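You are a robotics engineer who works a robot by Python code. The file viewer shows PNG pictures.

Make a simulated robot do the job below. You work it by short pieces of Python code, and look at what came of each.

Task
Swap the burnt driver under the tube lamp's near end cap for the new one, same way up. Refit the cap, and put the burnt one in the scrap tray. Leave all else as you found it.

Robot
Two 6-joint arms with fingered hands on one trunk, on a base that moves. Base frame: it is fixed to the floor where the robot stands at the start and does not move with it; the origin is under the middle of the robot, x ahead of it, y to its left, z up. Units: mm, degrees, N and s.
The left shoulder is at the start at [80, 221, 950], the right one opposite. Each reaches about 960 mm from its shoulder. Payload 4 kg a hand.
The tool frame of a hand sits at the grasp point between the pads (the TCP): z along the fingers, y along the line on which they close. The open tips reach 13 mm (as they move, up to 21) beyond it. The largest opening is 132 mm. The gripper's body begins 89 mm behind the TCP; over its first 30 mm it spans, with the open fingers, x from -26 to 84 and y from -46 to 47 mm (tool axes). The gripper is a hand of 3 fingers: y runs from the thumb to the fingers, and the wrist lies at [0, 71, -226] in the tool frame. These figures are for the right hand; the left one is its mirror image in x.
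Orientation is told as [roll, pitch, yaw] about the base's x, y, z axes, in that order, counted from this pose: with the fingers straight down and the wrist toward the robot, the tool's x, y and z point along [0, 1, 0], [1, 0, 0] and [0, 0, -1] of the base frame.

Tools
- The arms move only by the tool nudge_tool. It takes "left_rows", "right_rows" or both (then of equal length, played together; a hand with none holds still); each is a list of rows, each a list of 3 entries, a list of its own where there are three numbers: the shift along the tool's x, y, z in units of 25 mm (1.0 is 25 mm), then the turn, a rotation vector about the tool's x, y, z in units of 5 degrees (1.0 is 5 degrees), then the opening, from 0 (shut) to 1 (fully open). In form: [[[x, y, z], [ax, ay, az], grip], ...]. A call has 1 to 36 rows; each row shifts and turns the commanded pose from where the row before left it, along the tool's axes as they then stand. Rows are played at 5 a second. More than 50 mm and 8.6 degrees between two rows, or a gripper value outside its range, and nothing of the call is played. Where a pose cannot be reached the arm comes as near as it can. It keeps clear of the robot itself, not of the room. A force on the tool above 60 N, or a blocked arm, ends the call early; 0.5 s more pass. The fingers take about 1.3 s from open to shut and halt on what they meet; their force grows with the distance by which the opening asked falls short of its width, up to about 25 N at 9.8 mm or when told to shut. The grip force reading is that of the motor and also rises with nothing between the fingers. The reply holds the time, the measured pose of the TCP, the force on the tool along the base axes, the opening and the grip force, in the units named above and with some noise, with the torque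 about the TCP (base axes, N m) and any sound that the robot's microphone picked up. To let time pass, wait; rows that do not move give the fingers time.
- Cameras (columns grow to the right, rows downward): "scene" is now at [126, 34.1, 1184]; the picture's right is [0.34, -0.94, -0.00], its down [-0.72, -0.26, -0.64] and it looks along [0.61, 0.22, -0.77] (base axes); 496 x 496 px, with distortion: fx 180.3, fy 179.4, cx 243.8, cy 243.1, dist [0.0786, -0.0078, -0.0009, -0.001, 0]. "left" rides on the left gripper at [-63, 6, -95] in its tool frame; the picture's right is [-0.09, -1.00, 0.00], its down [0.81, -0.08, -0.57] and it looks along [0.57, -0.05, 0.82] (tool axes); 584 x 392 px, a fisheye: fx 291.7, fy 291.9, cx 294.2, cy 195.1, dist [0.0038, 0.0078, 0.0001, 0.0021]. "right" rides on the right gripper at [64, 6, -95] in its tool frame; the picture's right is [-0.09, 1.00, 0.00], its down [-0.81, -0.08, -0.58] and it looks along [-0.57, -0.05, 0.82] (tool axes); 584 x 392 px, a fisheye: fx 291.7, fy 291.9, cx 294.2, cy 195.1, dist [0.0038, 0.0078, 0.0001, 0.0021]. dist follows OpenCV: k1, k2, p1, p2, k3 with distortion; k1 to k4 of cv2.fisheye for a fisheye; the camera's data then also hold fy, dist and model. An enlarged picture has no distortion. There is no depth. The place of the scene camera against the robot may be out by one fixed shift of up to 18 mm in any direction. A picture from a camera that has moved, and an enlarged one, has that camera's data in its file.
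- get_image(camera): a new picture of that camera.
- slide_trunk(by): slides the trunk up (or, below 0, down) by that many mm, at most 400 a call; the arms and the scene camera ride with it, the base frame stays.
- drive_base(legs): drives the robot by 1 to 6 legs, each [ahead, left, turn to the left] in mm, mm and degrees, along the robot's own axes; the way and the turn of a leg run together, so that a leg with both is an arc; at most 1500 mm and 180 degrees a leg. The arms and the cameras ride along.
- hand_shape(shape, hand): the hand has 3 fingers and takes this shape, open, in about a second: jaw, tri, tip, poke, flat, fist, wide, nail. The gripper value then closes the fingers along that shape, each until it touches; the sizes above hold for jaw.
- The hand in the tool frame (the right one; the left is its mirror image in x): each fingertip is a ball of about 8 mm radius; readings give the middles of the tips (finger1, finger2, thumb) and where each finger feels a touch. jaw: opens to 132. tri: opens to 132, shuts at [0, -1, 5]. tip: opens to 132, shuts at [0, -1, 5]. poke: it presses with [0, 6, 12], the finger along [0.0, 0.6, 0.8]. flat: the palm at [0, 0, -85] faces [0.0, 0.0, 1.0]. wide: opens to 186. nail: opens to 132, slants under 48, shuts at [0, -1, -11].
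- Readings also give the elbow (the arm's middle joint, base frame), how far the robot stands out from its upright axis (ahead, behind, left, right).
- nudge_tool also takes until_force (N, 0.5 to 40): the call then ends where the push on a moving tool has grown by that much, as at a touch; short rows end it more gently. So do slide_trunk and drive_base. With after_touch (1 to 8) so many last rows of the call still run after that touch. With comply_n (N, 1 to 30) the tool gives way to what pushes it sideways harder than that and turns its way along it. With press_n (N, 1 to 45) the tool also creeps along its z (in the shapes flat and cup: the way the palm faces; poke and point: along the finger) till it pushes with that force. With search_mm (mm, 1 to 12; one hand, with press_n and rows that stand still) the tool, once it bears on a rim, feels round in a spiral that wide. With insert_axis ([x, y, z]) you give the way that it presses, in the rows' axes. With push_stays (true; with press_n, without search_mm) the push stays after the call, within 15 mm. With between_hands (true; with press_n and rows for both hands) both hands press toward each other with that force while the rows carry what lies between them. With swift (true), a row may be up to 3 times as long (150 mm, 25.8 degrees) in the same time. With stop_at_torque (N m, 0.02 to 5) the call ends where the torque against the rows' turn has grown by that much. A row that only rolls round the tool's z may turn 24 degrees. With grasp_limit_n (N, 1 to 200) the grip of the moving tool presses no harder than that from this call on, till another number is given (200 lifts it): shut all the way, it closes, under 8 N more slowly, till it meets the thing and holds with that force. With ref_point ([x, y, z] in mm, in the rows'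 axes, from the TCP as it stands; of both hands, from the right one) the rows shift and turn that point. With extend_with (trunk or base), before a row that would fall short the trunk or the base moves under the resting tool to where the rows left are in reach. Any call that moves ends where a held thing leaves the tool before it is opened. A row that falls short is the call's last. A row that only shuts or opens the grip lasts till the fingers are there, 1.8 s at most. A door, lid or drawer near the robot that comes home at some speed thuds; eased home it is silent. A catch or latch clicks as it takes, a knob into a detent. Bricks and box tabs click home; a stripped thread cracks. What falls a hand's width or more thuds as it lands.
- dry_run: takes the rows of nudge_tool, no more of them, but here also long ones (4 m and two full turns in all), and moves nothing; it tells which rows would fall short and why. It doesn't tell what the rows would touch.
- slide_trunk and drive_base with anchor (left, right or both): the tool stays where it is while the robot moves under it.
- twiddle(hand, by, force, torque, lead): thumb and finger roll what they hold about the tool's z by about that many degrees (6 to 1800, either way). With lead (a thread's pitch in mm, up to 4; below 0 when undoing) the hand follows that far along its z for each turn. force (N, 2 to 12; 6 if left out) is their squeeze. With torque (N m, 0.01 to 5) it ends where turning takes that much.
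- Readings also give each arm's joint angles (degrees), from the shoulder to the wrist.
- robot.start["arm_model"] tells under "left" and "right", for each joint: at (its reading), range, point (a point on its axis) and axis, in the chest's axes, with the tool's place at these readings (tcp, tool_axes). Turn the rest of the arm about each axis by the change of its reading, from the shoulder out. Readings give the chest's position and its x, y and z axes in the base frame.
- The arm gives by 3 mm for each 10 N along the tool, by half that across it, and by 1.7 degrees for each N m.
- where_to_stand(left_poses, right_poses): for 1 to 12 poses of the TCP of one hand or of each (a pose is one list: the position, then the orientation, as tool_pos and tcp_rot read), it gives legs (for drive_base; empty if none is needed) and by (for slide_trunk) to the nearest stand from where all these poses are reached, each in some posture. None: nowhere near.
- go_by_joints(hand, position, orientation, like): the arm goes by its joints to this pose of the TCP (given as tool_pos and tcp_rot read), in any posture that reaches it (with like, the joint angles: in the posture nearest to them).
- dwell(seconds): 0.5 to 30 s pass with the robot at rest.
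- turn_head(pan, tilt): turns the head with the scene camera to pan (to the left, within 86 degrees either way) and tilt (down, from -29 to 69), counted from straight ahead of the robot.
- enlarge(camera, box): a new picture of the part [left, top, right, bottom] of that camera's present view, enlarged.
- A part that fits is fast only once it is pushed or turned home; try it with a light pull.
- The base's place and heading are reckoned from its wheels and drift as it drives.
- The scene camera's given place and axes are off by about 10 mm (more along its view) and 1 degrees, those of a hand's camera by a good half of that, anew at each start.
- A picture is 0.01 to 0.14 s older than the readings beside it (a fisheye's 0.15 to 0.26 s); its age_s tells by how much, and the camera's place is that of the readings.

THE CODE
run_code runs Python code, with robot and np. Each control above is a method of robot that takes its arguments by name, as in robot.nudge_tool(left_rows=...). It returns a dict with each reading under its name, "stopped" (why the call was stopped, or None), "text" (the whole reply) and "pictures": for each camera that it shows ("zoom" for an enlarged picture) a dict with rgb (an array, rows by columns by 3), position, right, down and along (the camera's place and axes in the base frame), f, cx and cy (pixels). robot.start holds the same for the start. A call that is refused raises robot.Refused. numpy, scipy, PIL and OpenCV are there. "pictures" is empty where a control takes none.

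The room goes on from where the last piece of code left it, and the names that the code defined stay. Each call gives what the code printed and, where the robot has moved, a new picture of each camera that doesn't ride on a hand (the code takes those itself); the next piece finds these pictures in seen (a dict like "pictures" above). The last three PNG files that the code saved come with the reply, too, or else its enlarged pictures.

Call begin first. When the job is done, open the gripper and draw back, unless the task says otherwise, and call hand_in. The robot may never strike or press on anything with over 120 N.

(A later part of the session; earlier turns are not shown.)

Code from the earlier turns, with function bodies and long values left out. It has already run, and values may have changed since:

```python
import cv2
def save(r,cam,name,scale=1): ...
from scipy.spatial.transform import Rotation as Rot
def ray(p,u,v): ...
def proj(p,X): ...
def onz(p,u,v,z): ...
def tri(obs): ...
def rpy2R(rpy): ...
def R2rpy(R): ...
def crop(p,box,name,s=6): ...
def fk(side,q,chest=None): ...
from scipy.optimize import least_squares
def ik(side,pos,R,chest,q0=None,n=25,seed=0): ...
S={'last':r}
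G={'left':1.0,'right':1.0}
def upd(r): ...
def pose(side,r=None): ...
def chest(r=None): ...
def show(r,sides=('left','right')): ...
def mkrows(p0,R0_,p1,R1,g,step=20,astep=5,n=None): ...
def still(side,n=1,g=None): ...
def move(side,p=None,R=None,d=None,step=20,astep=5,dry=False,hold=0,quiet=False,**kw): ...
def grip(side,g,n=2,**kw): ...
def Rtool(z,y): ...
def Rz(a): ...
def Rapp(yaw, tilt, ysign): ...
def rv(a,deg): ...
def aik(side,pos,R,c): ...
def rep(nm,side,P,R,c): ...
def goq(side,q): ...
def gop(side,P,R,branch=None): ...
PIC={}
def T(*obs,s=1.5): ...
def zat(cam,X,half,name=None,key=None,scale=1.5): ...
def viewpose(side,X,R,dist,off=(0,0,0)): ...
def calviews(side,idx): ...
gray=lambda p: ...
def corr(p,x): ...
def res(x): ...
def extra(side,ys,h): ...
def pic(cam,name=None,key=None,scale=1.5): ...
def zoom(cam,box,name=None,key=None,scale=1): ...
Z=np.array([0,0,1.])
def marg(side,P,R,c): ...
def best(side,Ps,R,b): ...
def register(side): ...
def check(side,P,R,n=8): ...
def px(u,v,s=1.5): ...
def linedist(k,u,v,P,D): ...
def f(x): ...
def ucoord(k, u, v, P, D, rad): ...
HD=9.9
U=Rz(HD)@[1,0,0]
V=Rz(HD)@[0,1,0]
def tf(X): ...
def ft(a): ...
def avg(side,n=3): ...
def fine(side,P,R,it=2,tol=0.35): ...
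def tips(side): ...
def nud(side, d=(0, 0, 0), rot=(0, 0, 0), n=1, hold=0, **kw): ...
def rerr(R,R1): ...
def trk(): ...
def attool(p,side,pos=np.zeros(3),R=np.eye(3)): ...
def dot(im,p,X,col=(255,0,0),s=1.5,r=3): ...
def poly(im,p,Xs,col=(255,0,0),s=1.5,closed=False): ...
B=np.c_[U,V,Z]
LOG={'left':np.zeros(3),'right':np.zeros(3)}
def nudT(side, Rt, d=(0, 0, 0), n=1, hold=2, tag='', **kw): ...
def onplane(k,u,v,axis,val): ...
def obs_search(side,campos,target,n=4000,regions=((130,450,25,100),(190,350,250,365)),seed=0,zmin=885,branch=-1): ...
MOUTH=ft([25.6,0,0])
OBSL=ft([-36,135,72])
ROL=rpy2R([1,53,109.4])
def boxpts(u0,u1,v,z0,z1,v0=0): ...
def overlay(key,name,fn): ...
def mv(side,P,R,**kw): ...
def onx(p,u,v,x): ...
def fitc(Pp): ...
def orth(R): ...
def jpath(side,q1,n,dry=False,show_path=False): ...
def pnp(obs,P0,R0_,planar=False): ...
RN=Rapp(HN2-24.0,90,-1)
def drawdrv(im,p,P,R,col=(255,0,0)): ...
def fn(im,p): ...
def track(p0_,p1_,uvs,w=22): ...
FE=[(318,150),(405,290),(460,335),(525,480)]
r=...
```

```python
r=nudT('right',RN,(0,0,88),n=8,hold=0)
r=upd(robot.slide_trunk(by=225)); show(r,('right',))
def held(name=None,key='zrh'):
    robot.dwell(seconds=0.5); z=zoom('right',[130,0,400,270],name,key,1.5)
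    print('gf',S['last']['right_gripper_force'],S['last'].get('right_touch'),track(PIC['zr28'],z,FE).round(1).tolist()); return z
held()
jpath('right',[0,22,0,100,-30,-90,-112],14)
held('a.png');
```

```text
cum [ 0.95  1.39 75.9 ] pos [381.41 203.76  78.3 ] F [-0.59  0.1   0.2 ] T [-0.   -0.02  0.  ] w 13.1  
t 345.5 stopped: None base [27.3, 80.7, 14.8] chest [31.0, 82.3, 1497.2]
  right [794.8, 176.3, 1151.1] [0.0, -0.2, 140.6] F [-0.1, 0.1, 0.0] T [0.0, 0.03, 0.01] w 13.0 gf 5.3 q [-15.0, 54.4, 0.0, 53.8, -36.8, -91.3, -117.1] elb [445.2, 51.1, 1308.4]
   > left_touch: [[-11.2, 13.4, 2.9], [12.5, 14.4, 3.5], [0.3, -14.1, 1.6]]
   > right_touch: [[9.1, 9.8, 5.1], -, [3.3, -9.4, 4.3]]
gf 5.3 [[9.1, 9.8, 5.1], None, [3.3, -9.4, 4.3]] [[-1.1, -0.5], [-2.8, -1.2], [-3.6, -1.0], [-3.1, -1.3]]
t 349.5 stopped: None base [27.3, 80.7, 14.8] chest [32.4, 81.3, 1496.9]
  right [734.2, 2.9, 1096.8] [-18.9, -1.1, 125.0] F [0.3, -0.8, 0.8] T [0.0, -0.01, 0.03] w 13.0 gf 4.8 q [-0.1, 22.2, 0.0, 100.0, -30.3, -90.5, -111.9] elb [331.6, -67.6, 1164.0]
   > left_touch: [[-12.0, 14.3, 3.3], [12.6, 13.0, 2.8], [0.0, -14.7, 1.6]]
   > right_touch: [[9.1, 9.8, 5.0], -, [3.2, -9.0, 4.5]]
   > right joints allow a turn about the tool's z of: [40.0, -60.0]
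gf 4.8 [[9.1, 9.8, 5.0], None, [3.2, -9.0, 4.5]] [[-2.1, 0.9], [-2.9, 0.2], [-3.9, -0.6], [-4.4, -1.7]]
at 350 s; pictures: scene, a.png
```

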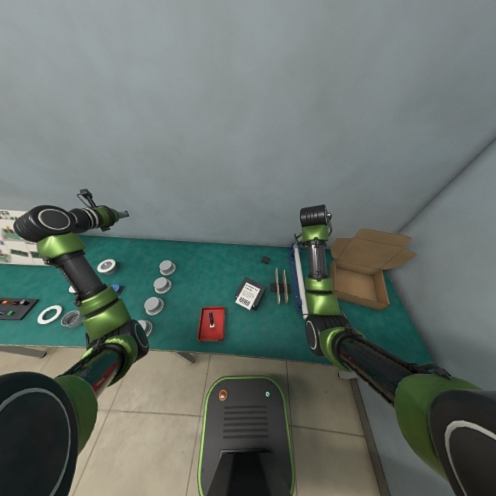

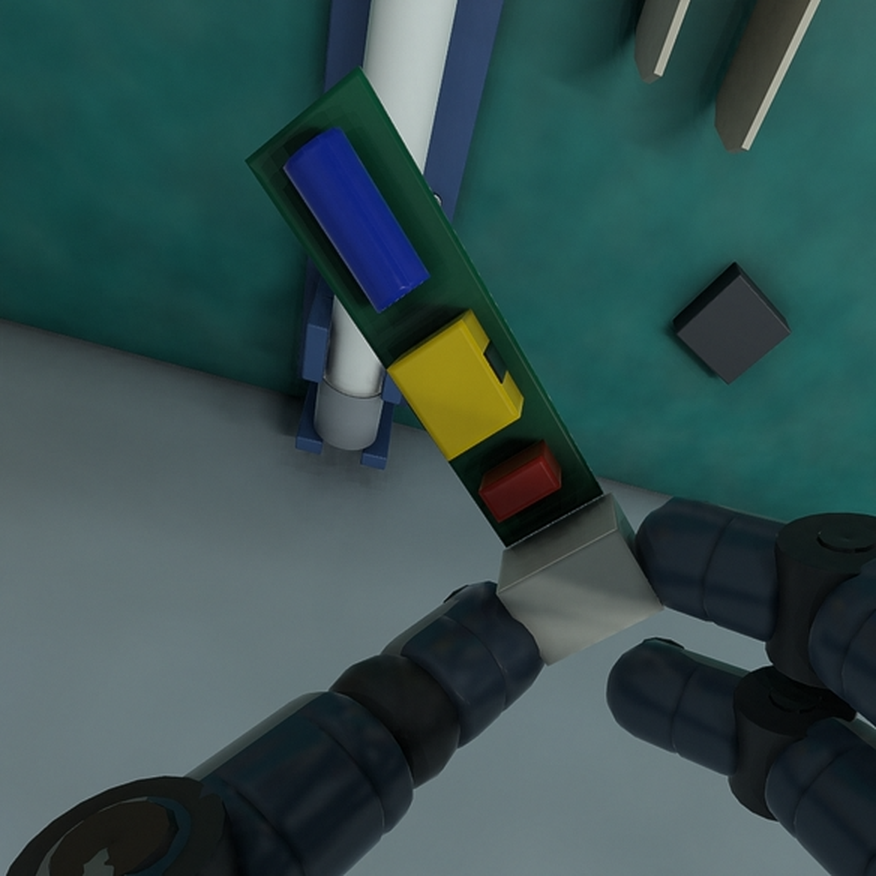

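```python
jpath('right',[5,18,0,103,0,-90,-6],26)
jpath('right',[12,12,0,105,32,-90,95],26)
r=mv('right',ft([-20,0,110]),Rapp(HD-25,90,-1),step=15,astep=4)
held('a.png');
```

```text
t 355.6 stopped: None base [27.3, 80.7, 14.8] chest [32.1, 80.9, 1497.0]
  right [807.9, 10.9, 1153.9] [-9.2, -70.7, 24.0] F [-0.1, 0.0, 0.9] T [0.02, -0.01, 0.0] w 13.0 gf 5.7 q [5.2, 17.8, 0.0, 103.0, 0.3, -89.5, -6.3] elb [309.6, -88.2, 1149.7]
   > left_touch: [[-11.9, 14.0, 3.2], [12.5, 13.3, 3.0], [0.1, -15.0, 1.6]]
   > right_touch: [[8.8, 10.2, 4.5], -, [3.0, -8.7, 4.0]]
   > right joints allow a turn about the tool's z of: [180.0, -150.0]
t 361.8 stopped: None base [27.3, 80.7, 14.8] chest [31.9, 80.8, 1497.0]
  right [696.8, -43.8, 1046.8] [24.0, -5.5, -94.2] F [-0.3, 0.6, -0.1] T [-0.02, 0.02, 0.0] w 13.3 gf 5.3 q [11.8, 12.2, 0.0, 105.0, 31.9, -90.3, 95.4] elb [276.9, -106.7, 1139.2]
   > left_touch: [[-11.9, 14.6, 3.6], [12.0, 13.9, 3.0], [1.0, -14.0, 2.1]]
   > right_touch: [[9.5, 10.6, 5.1], -, [2.9, -9.5, 3.7]]
   > right joints allow a turn about the tool's z of: [70.0, -40.0]
t 366.2 stopped: None base [27.3, 80.7, 14.8] chest [29.5, 82.4, 1496.2]
  right [435.0, -93.5, 959.4] [0.1, -0.3, -105.2] F [-0.1, -0.1, 0.0] T [0.0, 0.03, 0.0] w 11.5 gf 4.8 q [25.7, -18.4, 0.0, 124.1, 40.2, -99.1, 103.4] elb [81.1, -98.4, 1127.8]
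   > left_touch: [[-11.9, 14.8, 3.1], [11.9, 14.7, 2.8], [-0.2, -15.2, 2.4]]
   > right_touch: [[9.2, 9.8, 4.8], -, [2.5, -8.7, 3.7]]
   > right joints allow a turn about the tool's z of: [20.0, -20.0]
gf 4.8 [[9.2, 9.8, 4.8], None, [2.5, -8.7, 3.7]] [[6.6, 5.1], [4.9, -1.3], [3.4, -4.0], [-0.5, -3.1]]
at 367 s; pictures: scene, a.png
```

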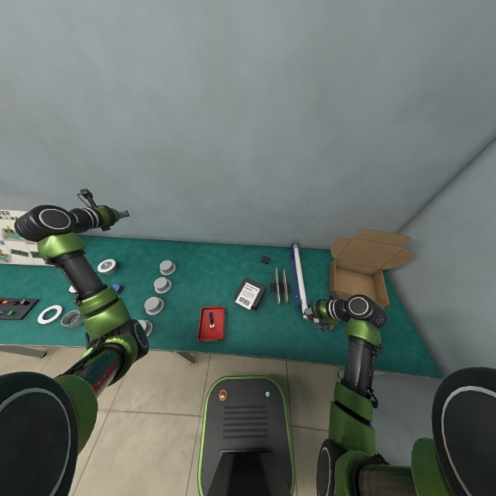

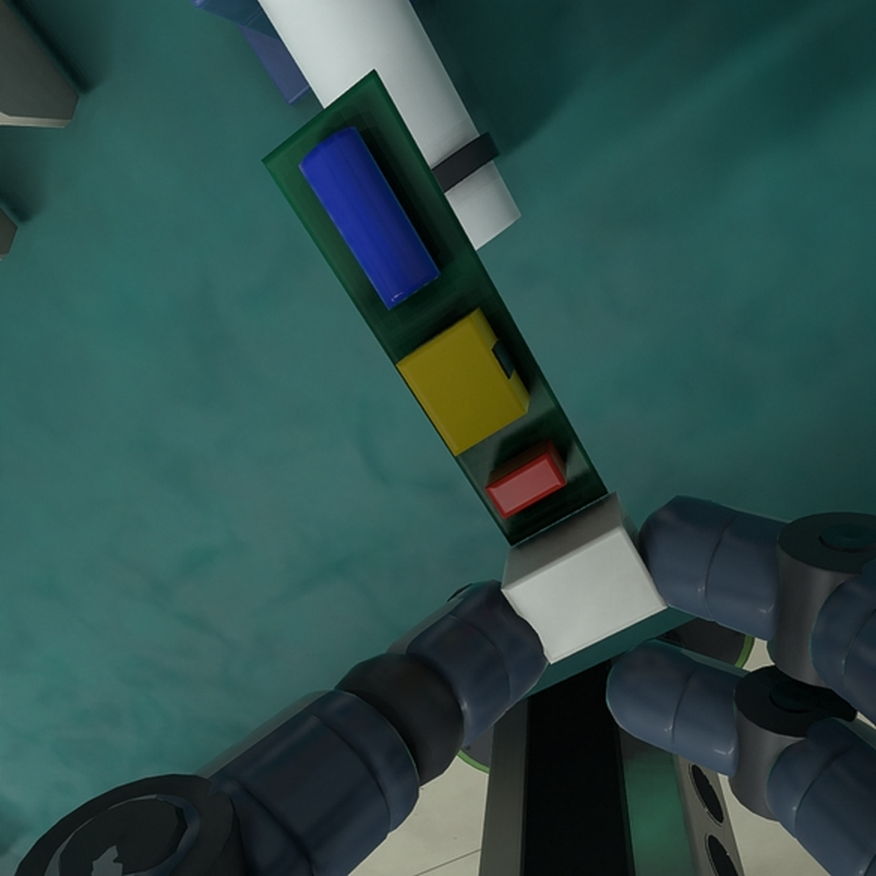

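```python
mv('left',[470,400,1080],Rapp(15,55,1),quiet=True,step=30)
mv('left',OBSL+Z*90+V*70,ROL,quiet=True,step=25)
RI=Rapp(HD-25,90,-1)
mv('right',ft([-56,2.5,60]),RI,quiet=True,step=10)
mv('right',ft([-56,2.5,10]),RI,quiet=True,step=10)
r=mv('left',OBSL+V*10-U*8,ROL,hold=2)
robot.dwell(seconds=0.5)
zoom('right',[130,0,400,270],'a.png','zr30',1.5); zat('left',MOUTH-U*30,62,'b.png','zl30');
```

```text
NOT MOVED: right hand would fall short: row 7 (row 7: the arm would meet the robot's body; short by 6.0 mm and 0.0 degrees; the last pose is in reach with the trunk moved by -50.0 mm; with extend_with the robot looks for a place from which the rows are in reach)
right fingertips at the last pose, as now bent (base frame): [[407.0, -115.0, 903.0], [386.0, -103.0, 905.0], [403.0, -83.0, 905.0]]
Traceback (most recent call last):
  File "code67", line 5, in <module>
    mv('right',ft([-56,2.5,60]),RI,quiet=True,step=10)
    ~~^^^^^^^^^^^^^^^^^^^^^^^^^^^^^^^^^^^^^^^^^^^^^^^^
  File "code49", line 5, in mv
    if not t.startswith('every row is in reach'): print('NOT MOVED:',t); raise RuntimeError('unreachable')
                                                                         ^^^^^^^^^^^^^^^^^^^^^^^^^^^^^^^^^
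RuntimeError: unreachable
at 373 s; pictures: scene
```

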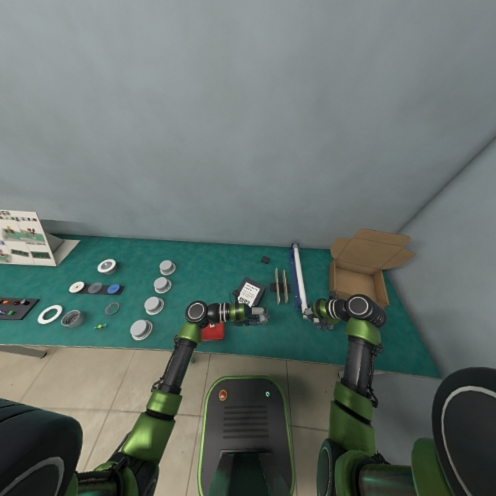

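```python
r=upd(robot.drive_base(legs=[[-50,0,0]])); show(r)
mv('right',ft([-58,2.5,60]),RI,quiet=True,step=10)
mv('right',ft([-58,2.5,10]),RI,quiet=True,step=10)
r=mv('left',OBSL+V*10-U*8,ROL,hold=2,step=15)
robot.dwell(seconds=0.5)
zoom('right',[130,0,400,270],'a.png','zr30',1.5); zat('left',MOUTH-U*30,62,'b.png','zl30');
```

```text
t 374.7 stopped: None base [-20.2, 69.3, 14.9] chest [-16.7, 67.8, 1496.5]
  left [335.4, 94.4, 1010.8] [1.6, 53.2, 109.5] F [0.2, 0.1, 0.0] T [0.02, -0.02, 0.0] w 25.7 gf 21.6 q [-13.8, -17.8, 0.0, 107.7, 93.5, -72.8, 89.8] elb [-80.3, 300.8, 1127.1]
  right [390.4, -105.9, 957.3] [0.0, -0.3, -105.2] F [0.9, -0.5, -0.3] T [0.03, -0.01, 0.0] w 11.5 gf 6.0 q [25.7, -18.1, 0.0, 123.8, 40.2, -99.1, 103.5] elb [35.5, -112.0, 1129.5]
   > left_touch: [[-11.7, 13.9, 3.2], [11.9, 14.1, 2.6], [0.0, -14.4, 2.7]]
   > right_touch: [[8.7, 9.7, 5.1], -, [3.4, -7.8, 3.9]]
t 381.0 stopped: None base [-20.3, 69.3, 14.9] chest [-18.5, 66.1, 1496.6]
  left [387.2, 46.0, 918.4] [0.7, 52.9, 109.4] F [-0.5, 1.2, 0.2] T [-0.01, 0.0, 0.0] w 25.7 gf 22.6 q [-23.0, -6.6, 0.0, 82.2, 100.3, -64.9, 73.1] elb [-4.7, 303.8, 1121.3]
   > left_mean force: [0.32, -0.12, -0.16]
   > left_touch: [[-12.2, 14.1, 3.5], [12.2, 14.6, 3.2], [0.8, -15.2, 1.9]]
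   > right_mean force: [-0.12, -0.36, -0.02]
   > right_touch: [[8.1, 9.9, 5.0], -, [2.8, -8.0, 4.1]]
   > left joints allow a turn about the tool's z of: [270.0, -60.0]
at 381 s; pictures: scene, a.png, b.png
```

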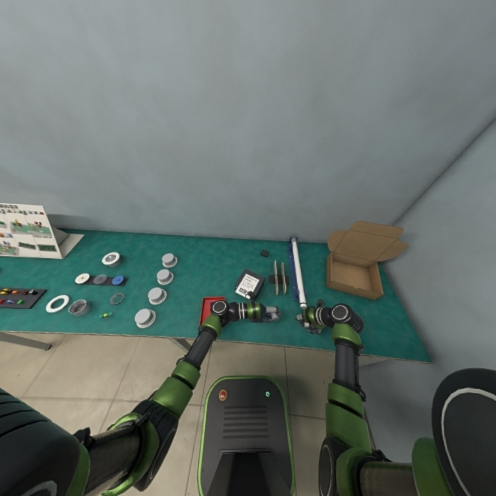

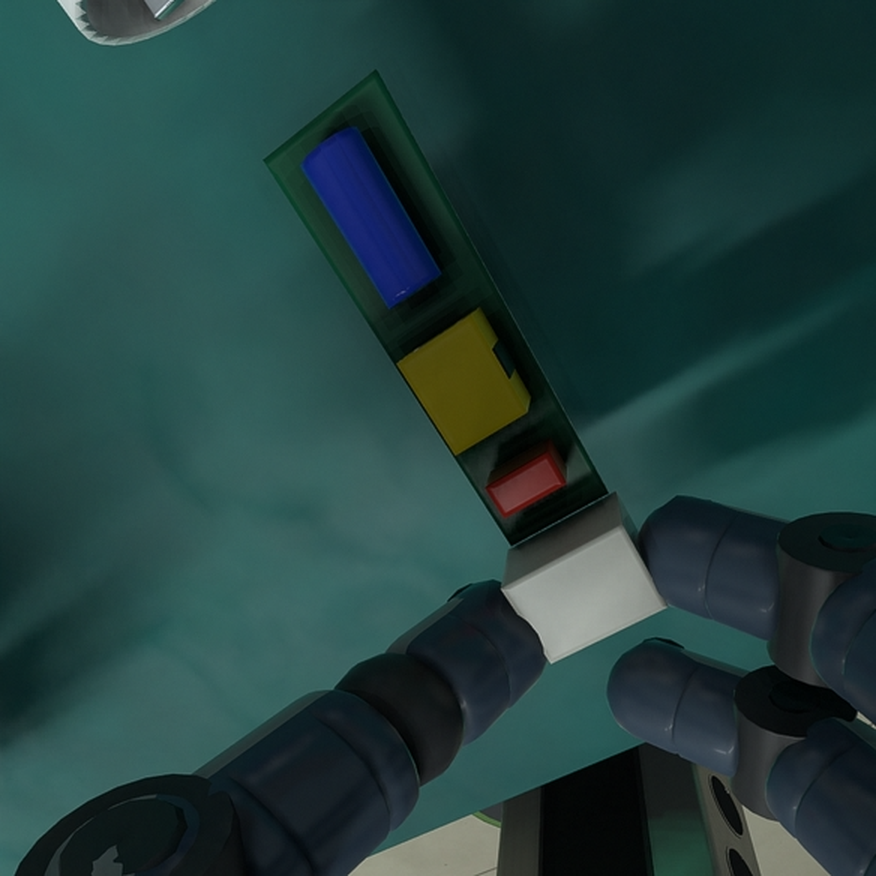

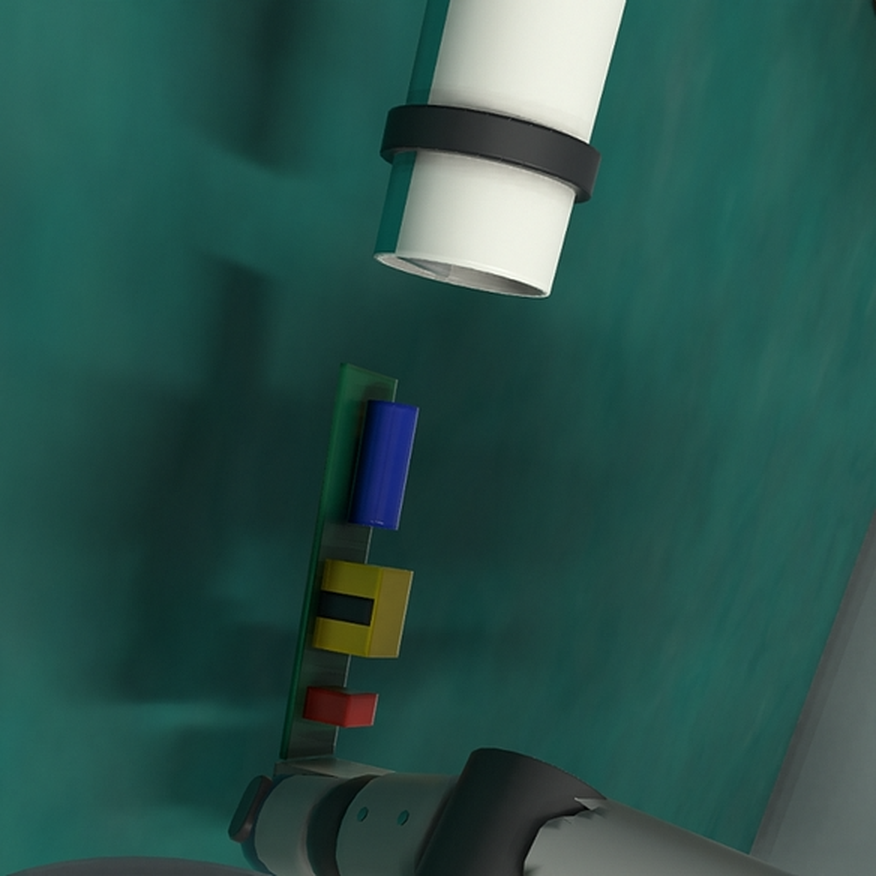

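```python
dr={'WfL':(503,591),'WfR':(619,526),'WbL':(551,663),'WbR':(666,606),'TL':(263,160),'TR':(377,70),'YfL':(398,364),'YfR':(474,313),'YbL':(456,455),'YbR':(524,412)}
dl={'TL':(345,364),'TR':(397,380),'YfL':(381,566),'YfR':(413,571),'YbL':(367,657),'YbR':(399,658)}
for k in dl: print(k,tf(T(('zr30',*dr[k]),('zl30',*dl[k]))[0]),T(('zr30',*dr[k]),('zl30',*dl[k]))[1])
def ang(R): return Rot.from_matrix(B.T@R).as_euler('xyz',degrees=True)
Pd,Rd=pnp([(PIC['zr30'],dr),(PIC['zl30'],dl)],ft([-52,0,5]),Rz(HD)); print(tf(Pd),ang(Rd))
Pd1,Rd1=pnp([(PIC['zr30'],dr)],ft([-52,0,5]),Rz(HD)); print(tf(Pd1),ang(Rd1))
def circ_res(k,uv,C,rad):
    pts=np.array([proj(PIC[k],C+V*rad*np.cos(t)+Z*rad*np.sin(t)) for t in np.linspace(0,2*np.pi,721)])
    return np.linalg.norm(pts-np.array(px(*uv)),axis=1).min()
def f(x):
    C=ft(x)
    return [linedist('zl30',u,v,C,U)-13.1 for u,v in [(427,3),(374,255),(626,3),(551,292)]]+[linedist('zr30',60,3,C,U)-13.1]+[circ_res('zl30',uv,C,13.1)*0.2 for uv in [(470,286),(520,296),(420,277),(440,259),(500,272)]]+[circ_res('zr30',uv,C,13.1)*0.2 for uv in [(112,45),(160,34),(205,8),(82,33)]]
o3=least_squares(f,[25.6,0,0],diff_step=1e-3,x_scale=1); print(o3.x,np.array(o3.fun))
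```

```text
TL [ 12.38   7.85 -10.68] [0.01, 0.01]
TR [ 12.29  -9.36 -11.07] [0.15, 0.15]
YfL [-13.4    4.47   1.18] [0.27, 0.27]
YfR [-13.5   -6.87   0.94] [0.14, 0.14]
YbL [-26.42   4.45   2.44] [0.09, 0.09]
YbR [-26.32  -6.21   2.53] [0.07, 0.07]
rms px 1.14
[-51.63  -0.82   0.68] [ 1.29  5.07 -0.11]
rms px 1.05
[-51.79  -0.57   0.35] [ 2.59  4.17 -0.57]
[26.45 -0.93  0.18] [ 0.01 -0.11  0.05  0.13 -0.14  0.28  0.05  0.11  0.29  0.38  0.17  0.29
  0.2   0.15]
at 381 s; pictures: none, as the robot has not moved
```

```python
TM=np.array([26.4,-0.9,0.2])
def adjust(side,Rt,Cw,rotdeg,shift,n=3,hold=3,**kw):
    # turn by rotdeg (tube axes) about the world point Cw, then shift (tube axes)
    p,_=pose(side); Rr=Rot.from_rotvec(B@np.radians(np.array(rotdeg,float))).as_matrix()
    p1=Cw+Rr@(p-Cw)+B@np.array(shift,float); R1=Rr@Rt
    r=upd(robot.nudge_tool(**{side+'_rows':mkrows(p,Rt,p1,R1,G[side],n=n)+still(side,hold)},**kw))
    print('pos',tf(r[side+'_tool_pos']),'rot err',rerr(pose(side)[1],R1),r['stopped']); return R1
RI2=adjust('right',RI,Pd,(-1.3,-5.2,0.2),(5,-0.1,3.2),n=4)
robot.dwell(seconds=0.5)
zoom('right',[130,0,400,270],'a.png','zr31',1.5); zat('left',MOUTH-U*25,50,'b.png','zl31');
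```

```text
pos [-53.58   3.57  12.2 ] rot err [ 0.2  -0.02 -0.05] None
at 383 s; pictures: scene, a.png, b.png
```

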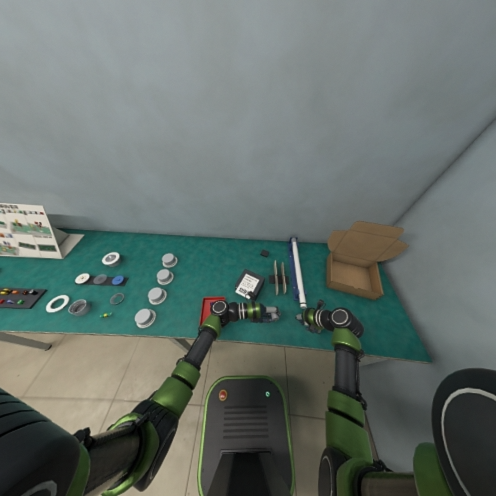

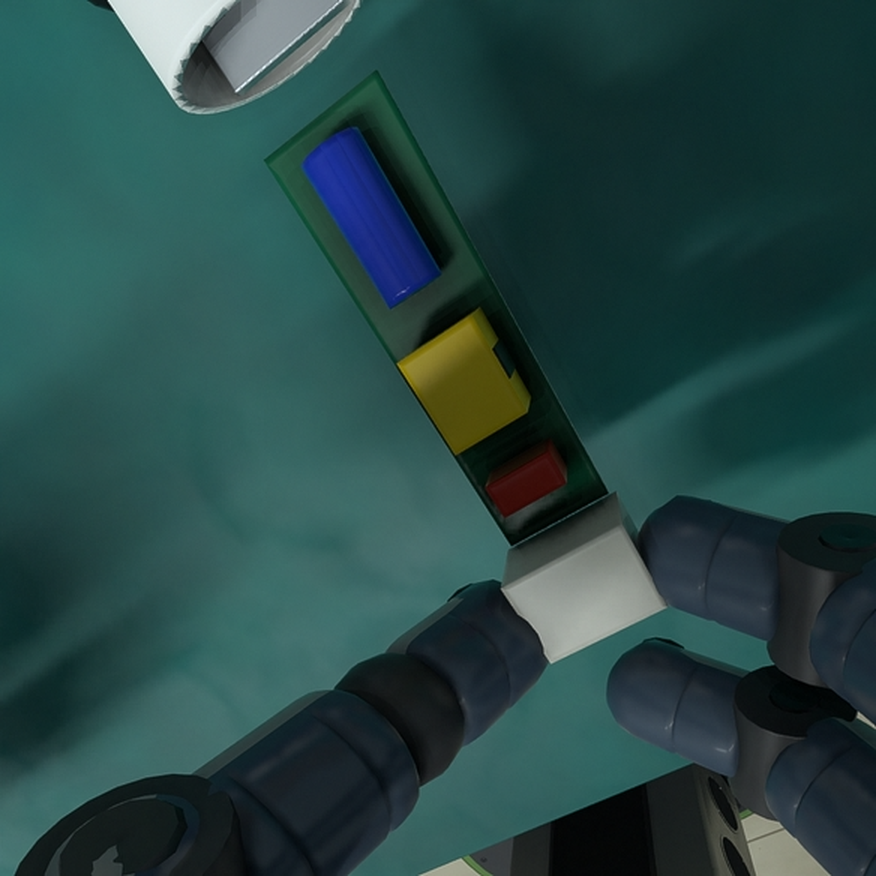

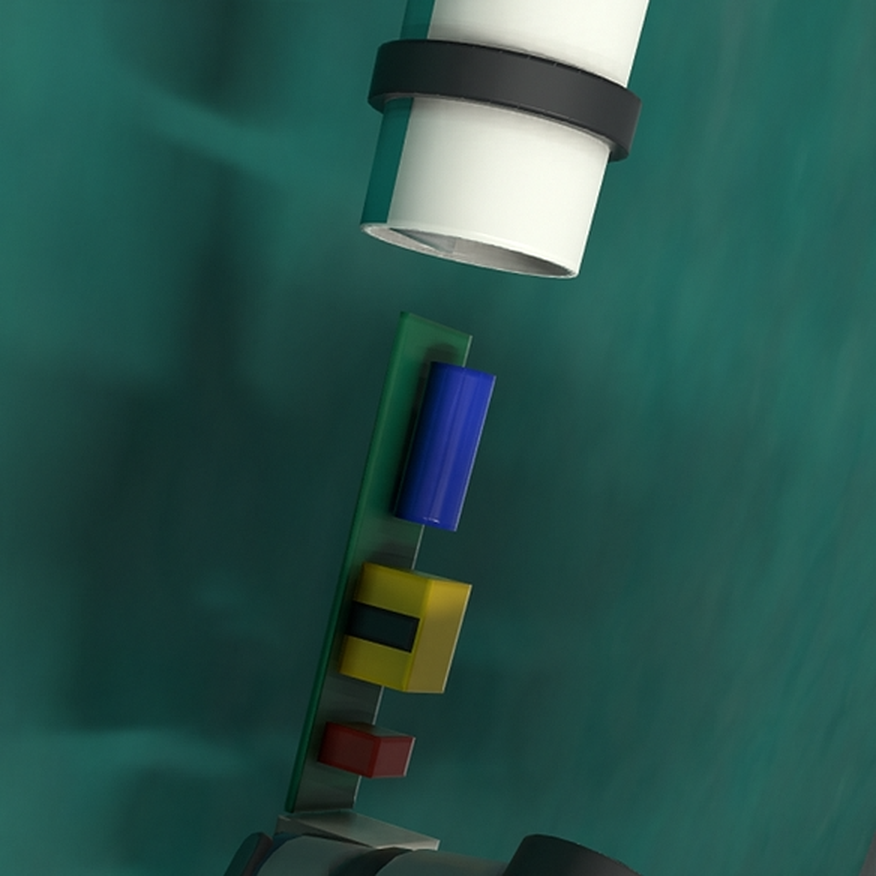

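```python
dr={'WfL':(503,591),'WfR':(619,526),'WbL':(551,663),'WbR':(666,606),'TL':(264,160),'TR':(378,70),'YfL':(398,363),'YfR':(474,313),'YbL':(456,454),'YbR':(524,412)}
dl={'TL':(406,312),'TR':(472,336),'YfL':(429,579),'YfR':(472,584),'YbL':(407,691),'YbR':(444,692)}
def fitmouth(kl,sil,kr=None,silr=(),circ=()):
    def f(x):
        C=ft(x)
        return [linedist(kl,u,v,C,U)-13.1 for u,v in sil]+[linedist(kr,u,v,C,U)-13.1 for u,v in silr]+[circ_res(k,uv,C,13.1)*0.15 for k,uv in circ]
    o_=least_squares(f,[26.4,-0.9,0.2],diff_step=1e-3); print('mouth',o_.x,np.abs(o_.fun).max().round(2)); return o_.x
TM=fitmouth('zl31',[(404,5),(361,226),(647,5),(578,272)],'zr31',[(112,3),(172,95)],[('zl31',(470,264)),('zl31',(545,278)),('zl31',(450,232)),('zl31',(520,250)),('zr31',(205,114)),('zr31',(270,92)),('zr31',(330,45)),('zr31',(359,5))])
for k in dl: X,e=T(('zr31',*dr[k]),('zl31',*dl[k])); print(k,tf(X)-TM,e)
Pd,Rd=pnp([(PIC['zr31'],dr),(PIC['zl31'],dl)],ft([-47,0,4]),Rz(HD)); print(tf(Pd)-TM,ang(Rd))
```

```text
mouth [26.9  -1.79 -0.19] 0.56
TL [-7.79  9.   -1.29] [0.39, 0.39]
TR [-7.87 -8.19 -1.03] [0.27, 0.27]
YfL [-34.61   5.86   8.25] [0.46, 0.46]
YfR [-34.53  -5.46   8.6 ] [0.38, 0.38]
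YbL [-47.47   5.68   8.84] [0.5, 0.5]
YbR [-47.37  -4.79   8.8 ] [0.54, 0.54]
rms px 1.95
[-72.41   0.32   4.47] [-0.59 -0.14  0.05]
at 383 s; pictures: none, as the robot has not moved
```

```python
LOG['right'][:]=0
r=nudT('right',RI2,(4,-0.3,-0.9),n=2,hold=1)
r=nudT('right',RI2,(18,0,0),n=8,hold=3,until_force=2.5)
robot.dwell(seconds=0.5)
zat('left',MOUTH-U*15,50,'c.png','zl32')
if not r['stopped']:
    r=nudT('right',RI2,(22,0,-0.6),n=10,hold=3,until_force=2.5)
robot.dwell(seconds=0.5)
zoom('right',[130,0,400,270],'a.png','zr33',1.5); zat('left',MOUTH-U*5,45,'b.png','zl33');
```

```text
cum [ 4.  -0.3 -0.9] pos [-49.35   4.55  10.9 ] F [-0.54 -0.21  0.  ] T [ 0.01 -0.03  0.02] w 11.5  
 cum [22.  -0.3 -0.9] pos [-32.79   3.49  12.4 ] F [ 0.13 -0.13 -0.25] T [ 0.    0.06 -0.03] w 11.5  
 cum [44.  -0.3 -1.5] pos [-9.87  3.35  9.6 ] F [ 0.08 -0.44 -0.34] T [0.03 0.02 0.03] w 12.2
at 390 s; pictures: scene, c.png, a.png, b.png
```

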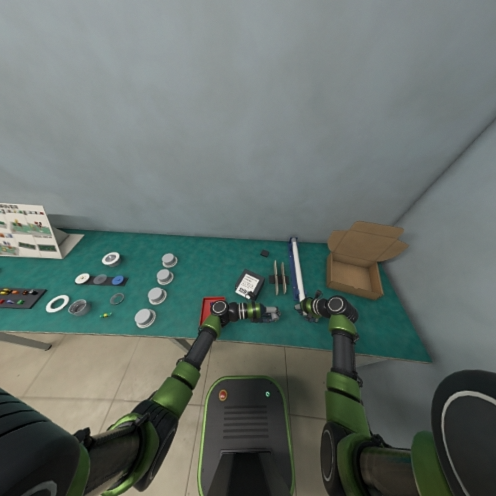

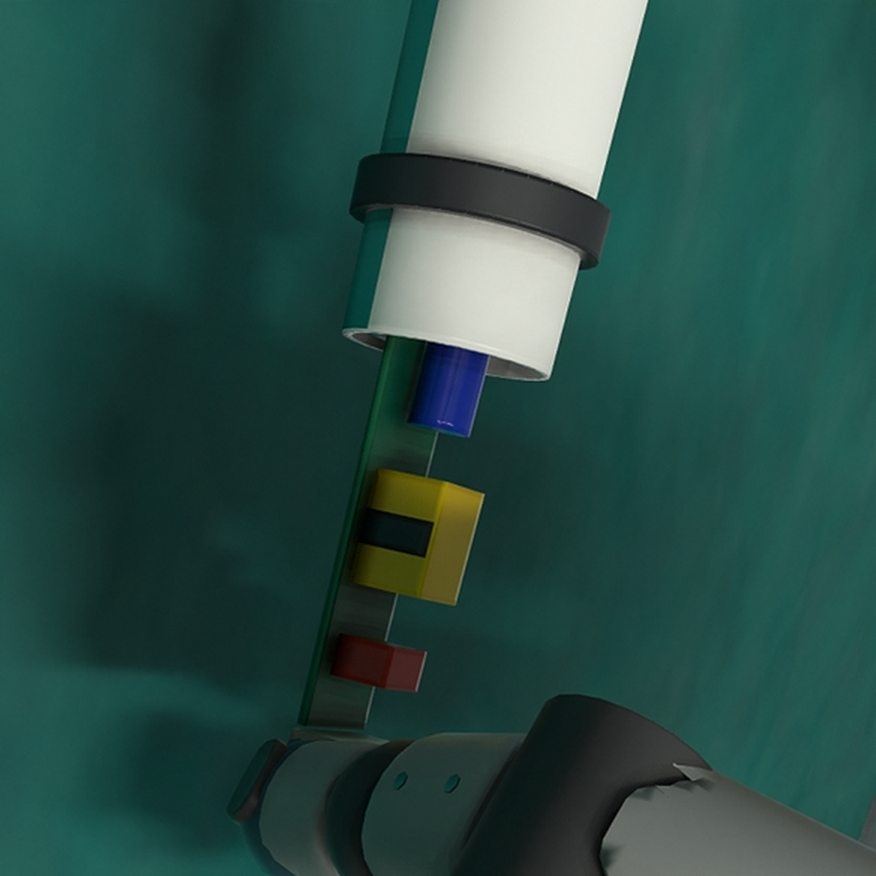

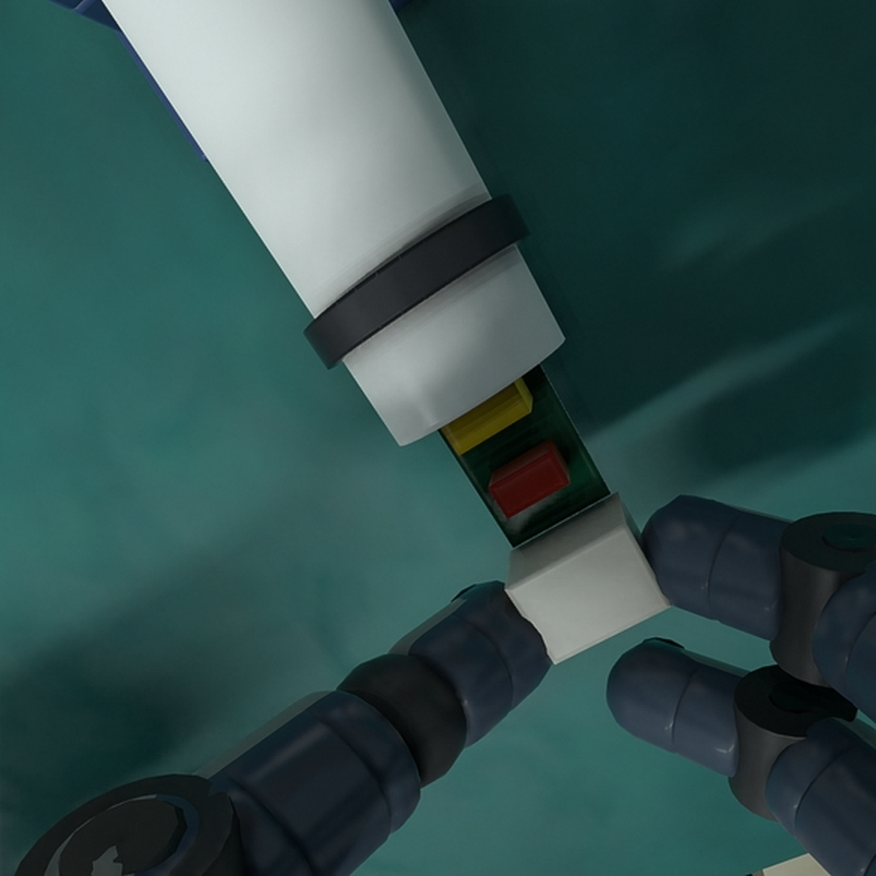

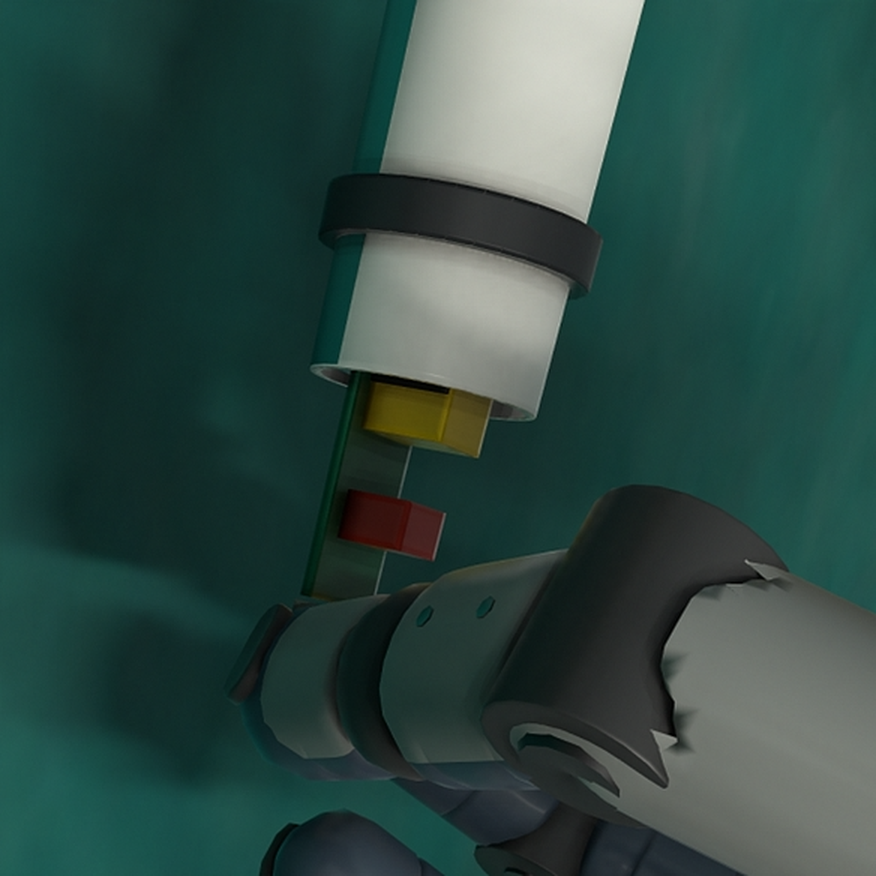

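```python
r=nudT('right',RI2,(15,0,-1.7),n=8,hold=3,until_force=2.5)
robot.dwell(seconds=0.5)
zoom('right',[215,70,395,250],'c.png','zr34',1.5)
for i in range(5):
    r=nudT('right',RI2,(1.6,0,0),n=1,hold=4)
    if np.array(r['right_mean force'])@U<-1.2: break
robot.dwell(seconds=0.5)
zoom('right',[215,70,395,250],'a.png','zr35',1.5); zat('left',MOUTH,45,'b.png','zl35');
```

```text
cum [59.  -0.3 -3.2] pos [5.39 3.53 8.7 ] F [ 0.09 -0.34  0.12] T [-0.02  0.01 -0.01] w 11.1  
 cum [60.6 -0.3 -3.2] pos [7.55 4.27 9.2 ] F [-0.19 -0.13  0.32] T [ 0.03 -0.01  0.04] w 11.0  
 cum [62.2 -0.3 -3.2] pos [8.18 3.85 7.9 ] F [-0.1  -0.08  0.19] T [-0.01 -0.01  0.  ] w 11.0  
 cum [63.8 -0.3 -3.2] pos [9.6  3.81 8.6 ] F [-0.26  0.13  0.71] T [ 0.    0.   -0.02] w 11.0  
 cum [65.4 -0.3 -3.2] pos [11.06  4.06  9.2 ] F [-0.14  0.18  0.43] T [0.04 0.03 0.03] w 11.0  
 cum [67.  -0.3 -3.2] pos [12.48  2.29  9.4 ] F [-0.42  0.04 -0.03] T [ 0.02 -0.01  0.01] w 10.9
at 399 s; pictures: scene, c.png, a.png, b.png
```

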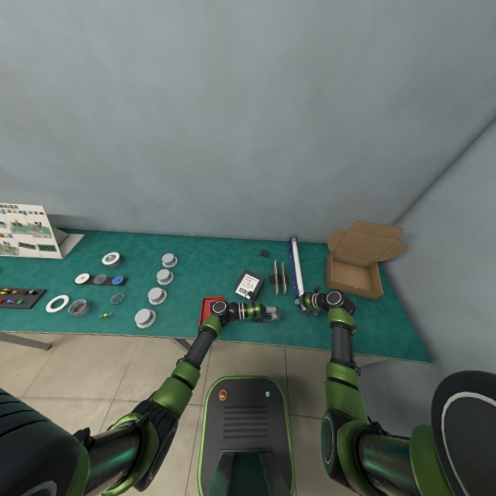

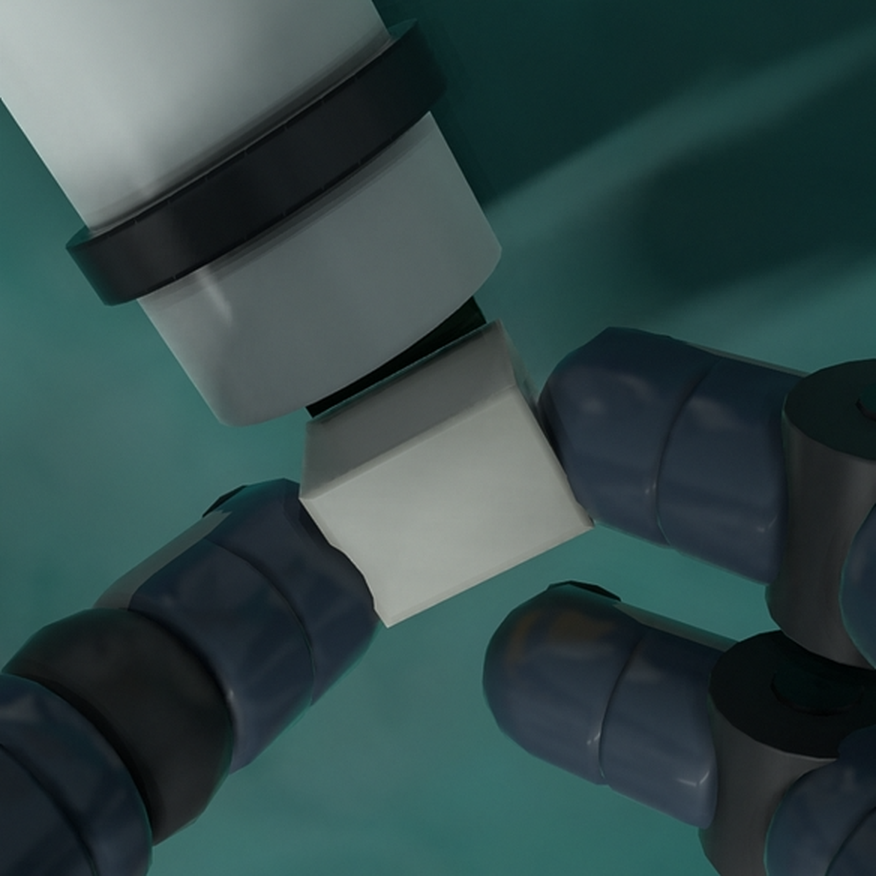

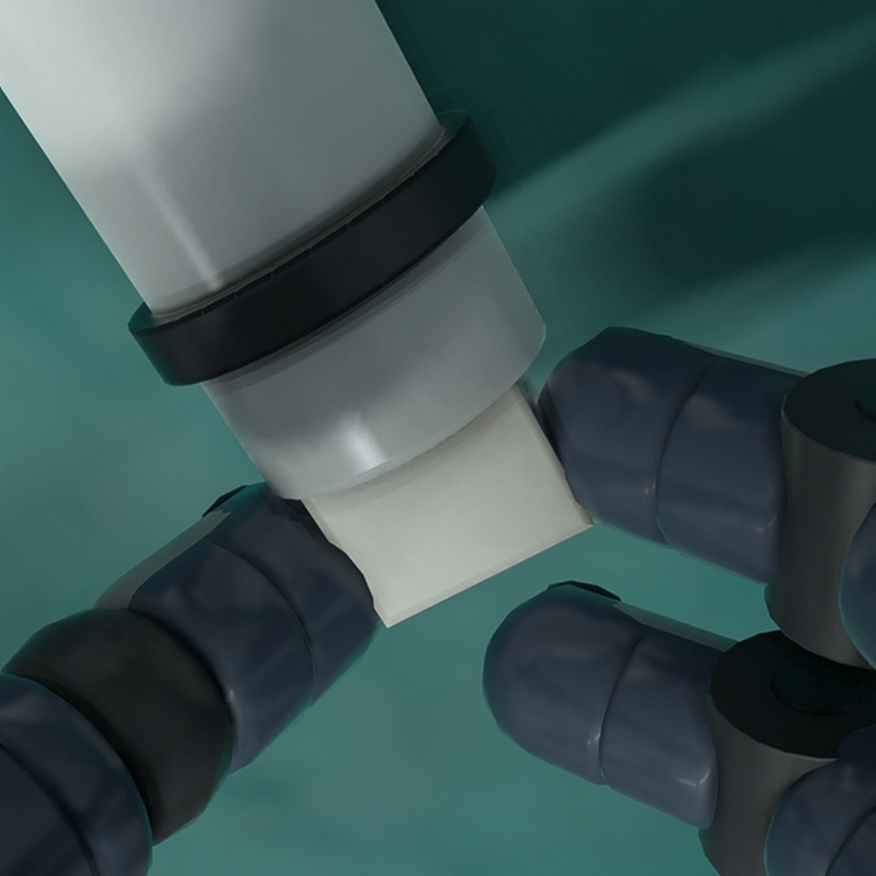

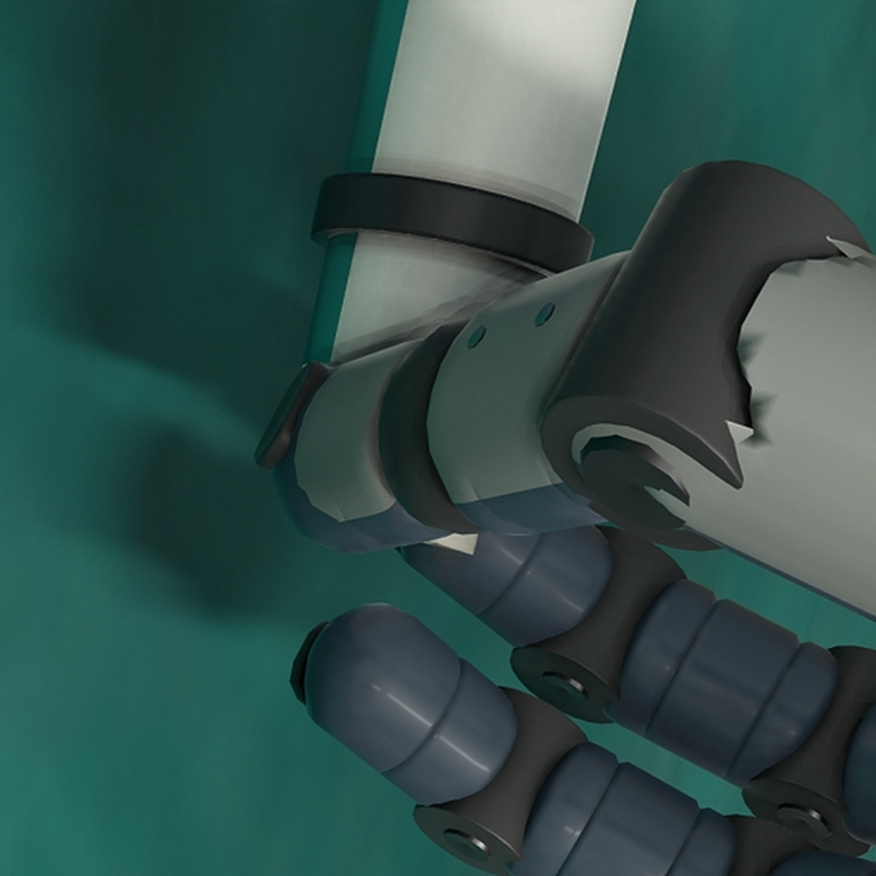

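```python
for i in range(2):
    r=nudT('right',RI2,(1.2,0,0),n=1,hold=5)
    if np.array(r['right_mean force'])@U<-0.9: break
robot.dwell(seconds=0.5)
zoom('right',[215,70,395,250],'c.png','zr36',1.5)
r=grip('right',20/132,3)
r=nudT('right',RI2,(-2,0,0),n=1,hold=1)
r=grip('right',34/132,2)
r=nudT('right',RI2,(-6,0,55),n=6,hold=2)
robot.dwell(seconds=0.5)
zat('right',MOUTH,40,'a.png','zr37'); zat('left',MOUTH,40,'b.png','zl37');
```

```text
cum [68.2 -0.3 -3.2] pos [13.67  3.3   9.2 ] F [-1.23  0.59  0.14] T [ 0.01 -0.01 -0.02] w 10.9  
t 402.6 stopped: None base [-20.3, 69.3, 14.9] chest [-18.4, 66.2, 1496.6]
  right [468.2, -84.3, 857.9] [5.2, 1.2, -104.9] F [0.2, 0.5, -0.4] T [0.0, 0.02, -0.02] w 19.1 gf 0.0 q [19.7, -10.0, 0.0, 99.7, 40.4, -79.1, 94.1] elb [86.4, -122.9, 1121.6]
   > left_mean force: [0.08, -0.14, -0.22]
   > left_touch: [[-12.2, 14.2, 1.7], [11.6, 13.3, 3.8], [-0.9, -14.8, 1.8]]
   > right_mean force: [-0.4, -0.23, 0.05]
   > right joints allow a turn about the tool's z of: [60.0, -60.0]
 cum [66.2 -0.3 -3.2] pos [12.45  2.7   8.2 ] F [-0.19  1.25  0.4 ] T [-0.02  0.01  0.  ] w 19.1  
t 404.4 stopped: None base [-20.3, 69.3, 14.9] chest [-18.4, 66.2, 1496.6]
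  right [466.5, -85.2, 856.8] [5.2, 1.2, -104.9] F [-0.1, 0.3, 0.5] T [0.02, 0.02, -0.02] w 32.9 gf 0.1 q [19.8, -10.2, 0.0, 99.9, 40.4, -79.1, 94.0] elb [84.3, -124.4, 1120.6]
   > left_mean force: [0.12, 0.05, -0.08]
   > left_touch: [[-12.0, 14.0, 3.0], [12.2, 14.2, 3.6], [-0.1, -14.9, 1.4]]
   > right_mean force: [0.06, 0.09, 0.11]
   > right joints allow a turn about the tool's z of: [60.0, -60.0]
 cum [60.2 -0.3 51.8] pos [ 5.04  3.89 63.1 ] F [-0.23  0.2   0.33] T [ 0.01  0.02 -0.01] w 32.9
at 407 s; pictures: scene, c.png, a.png, b.png
```

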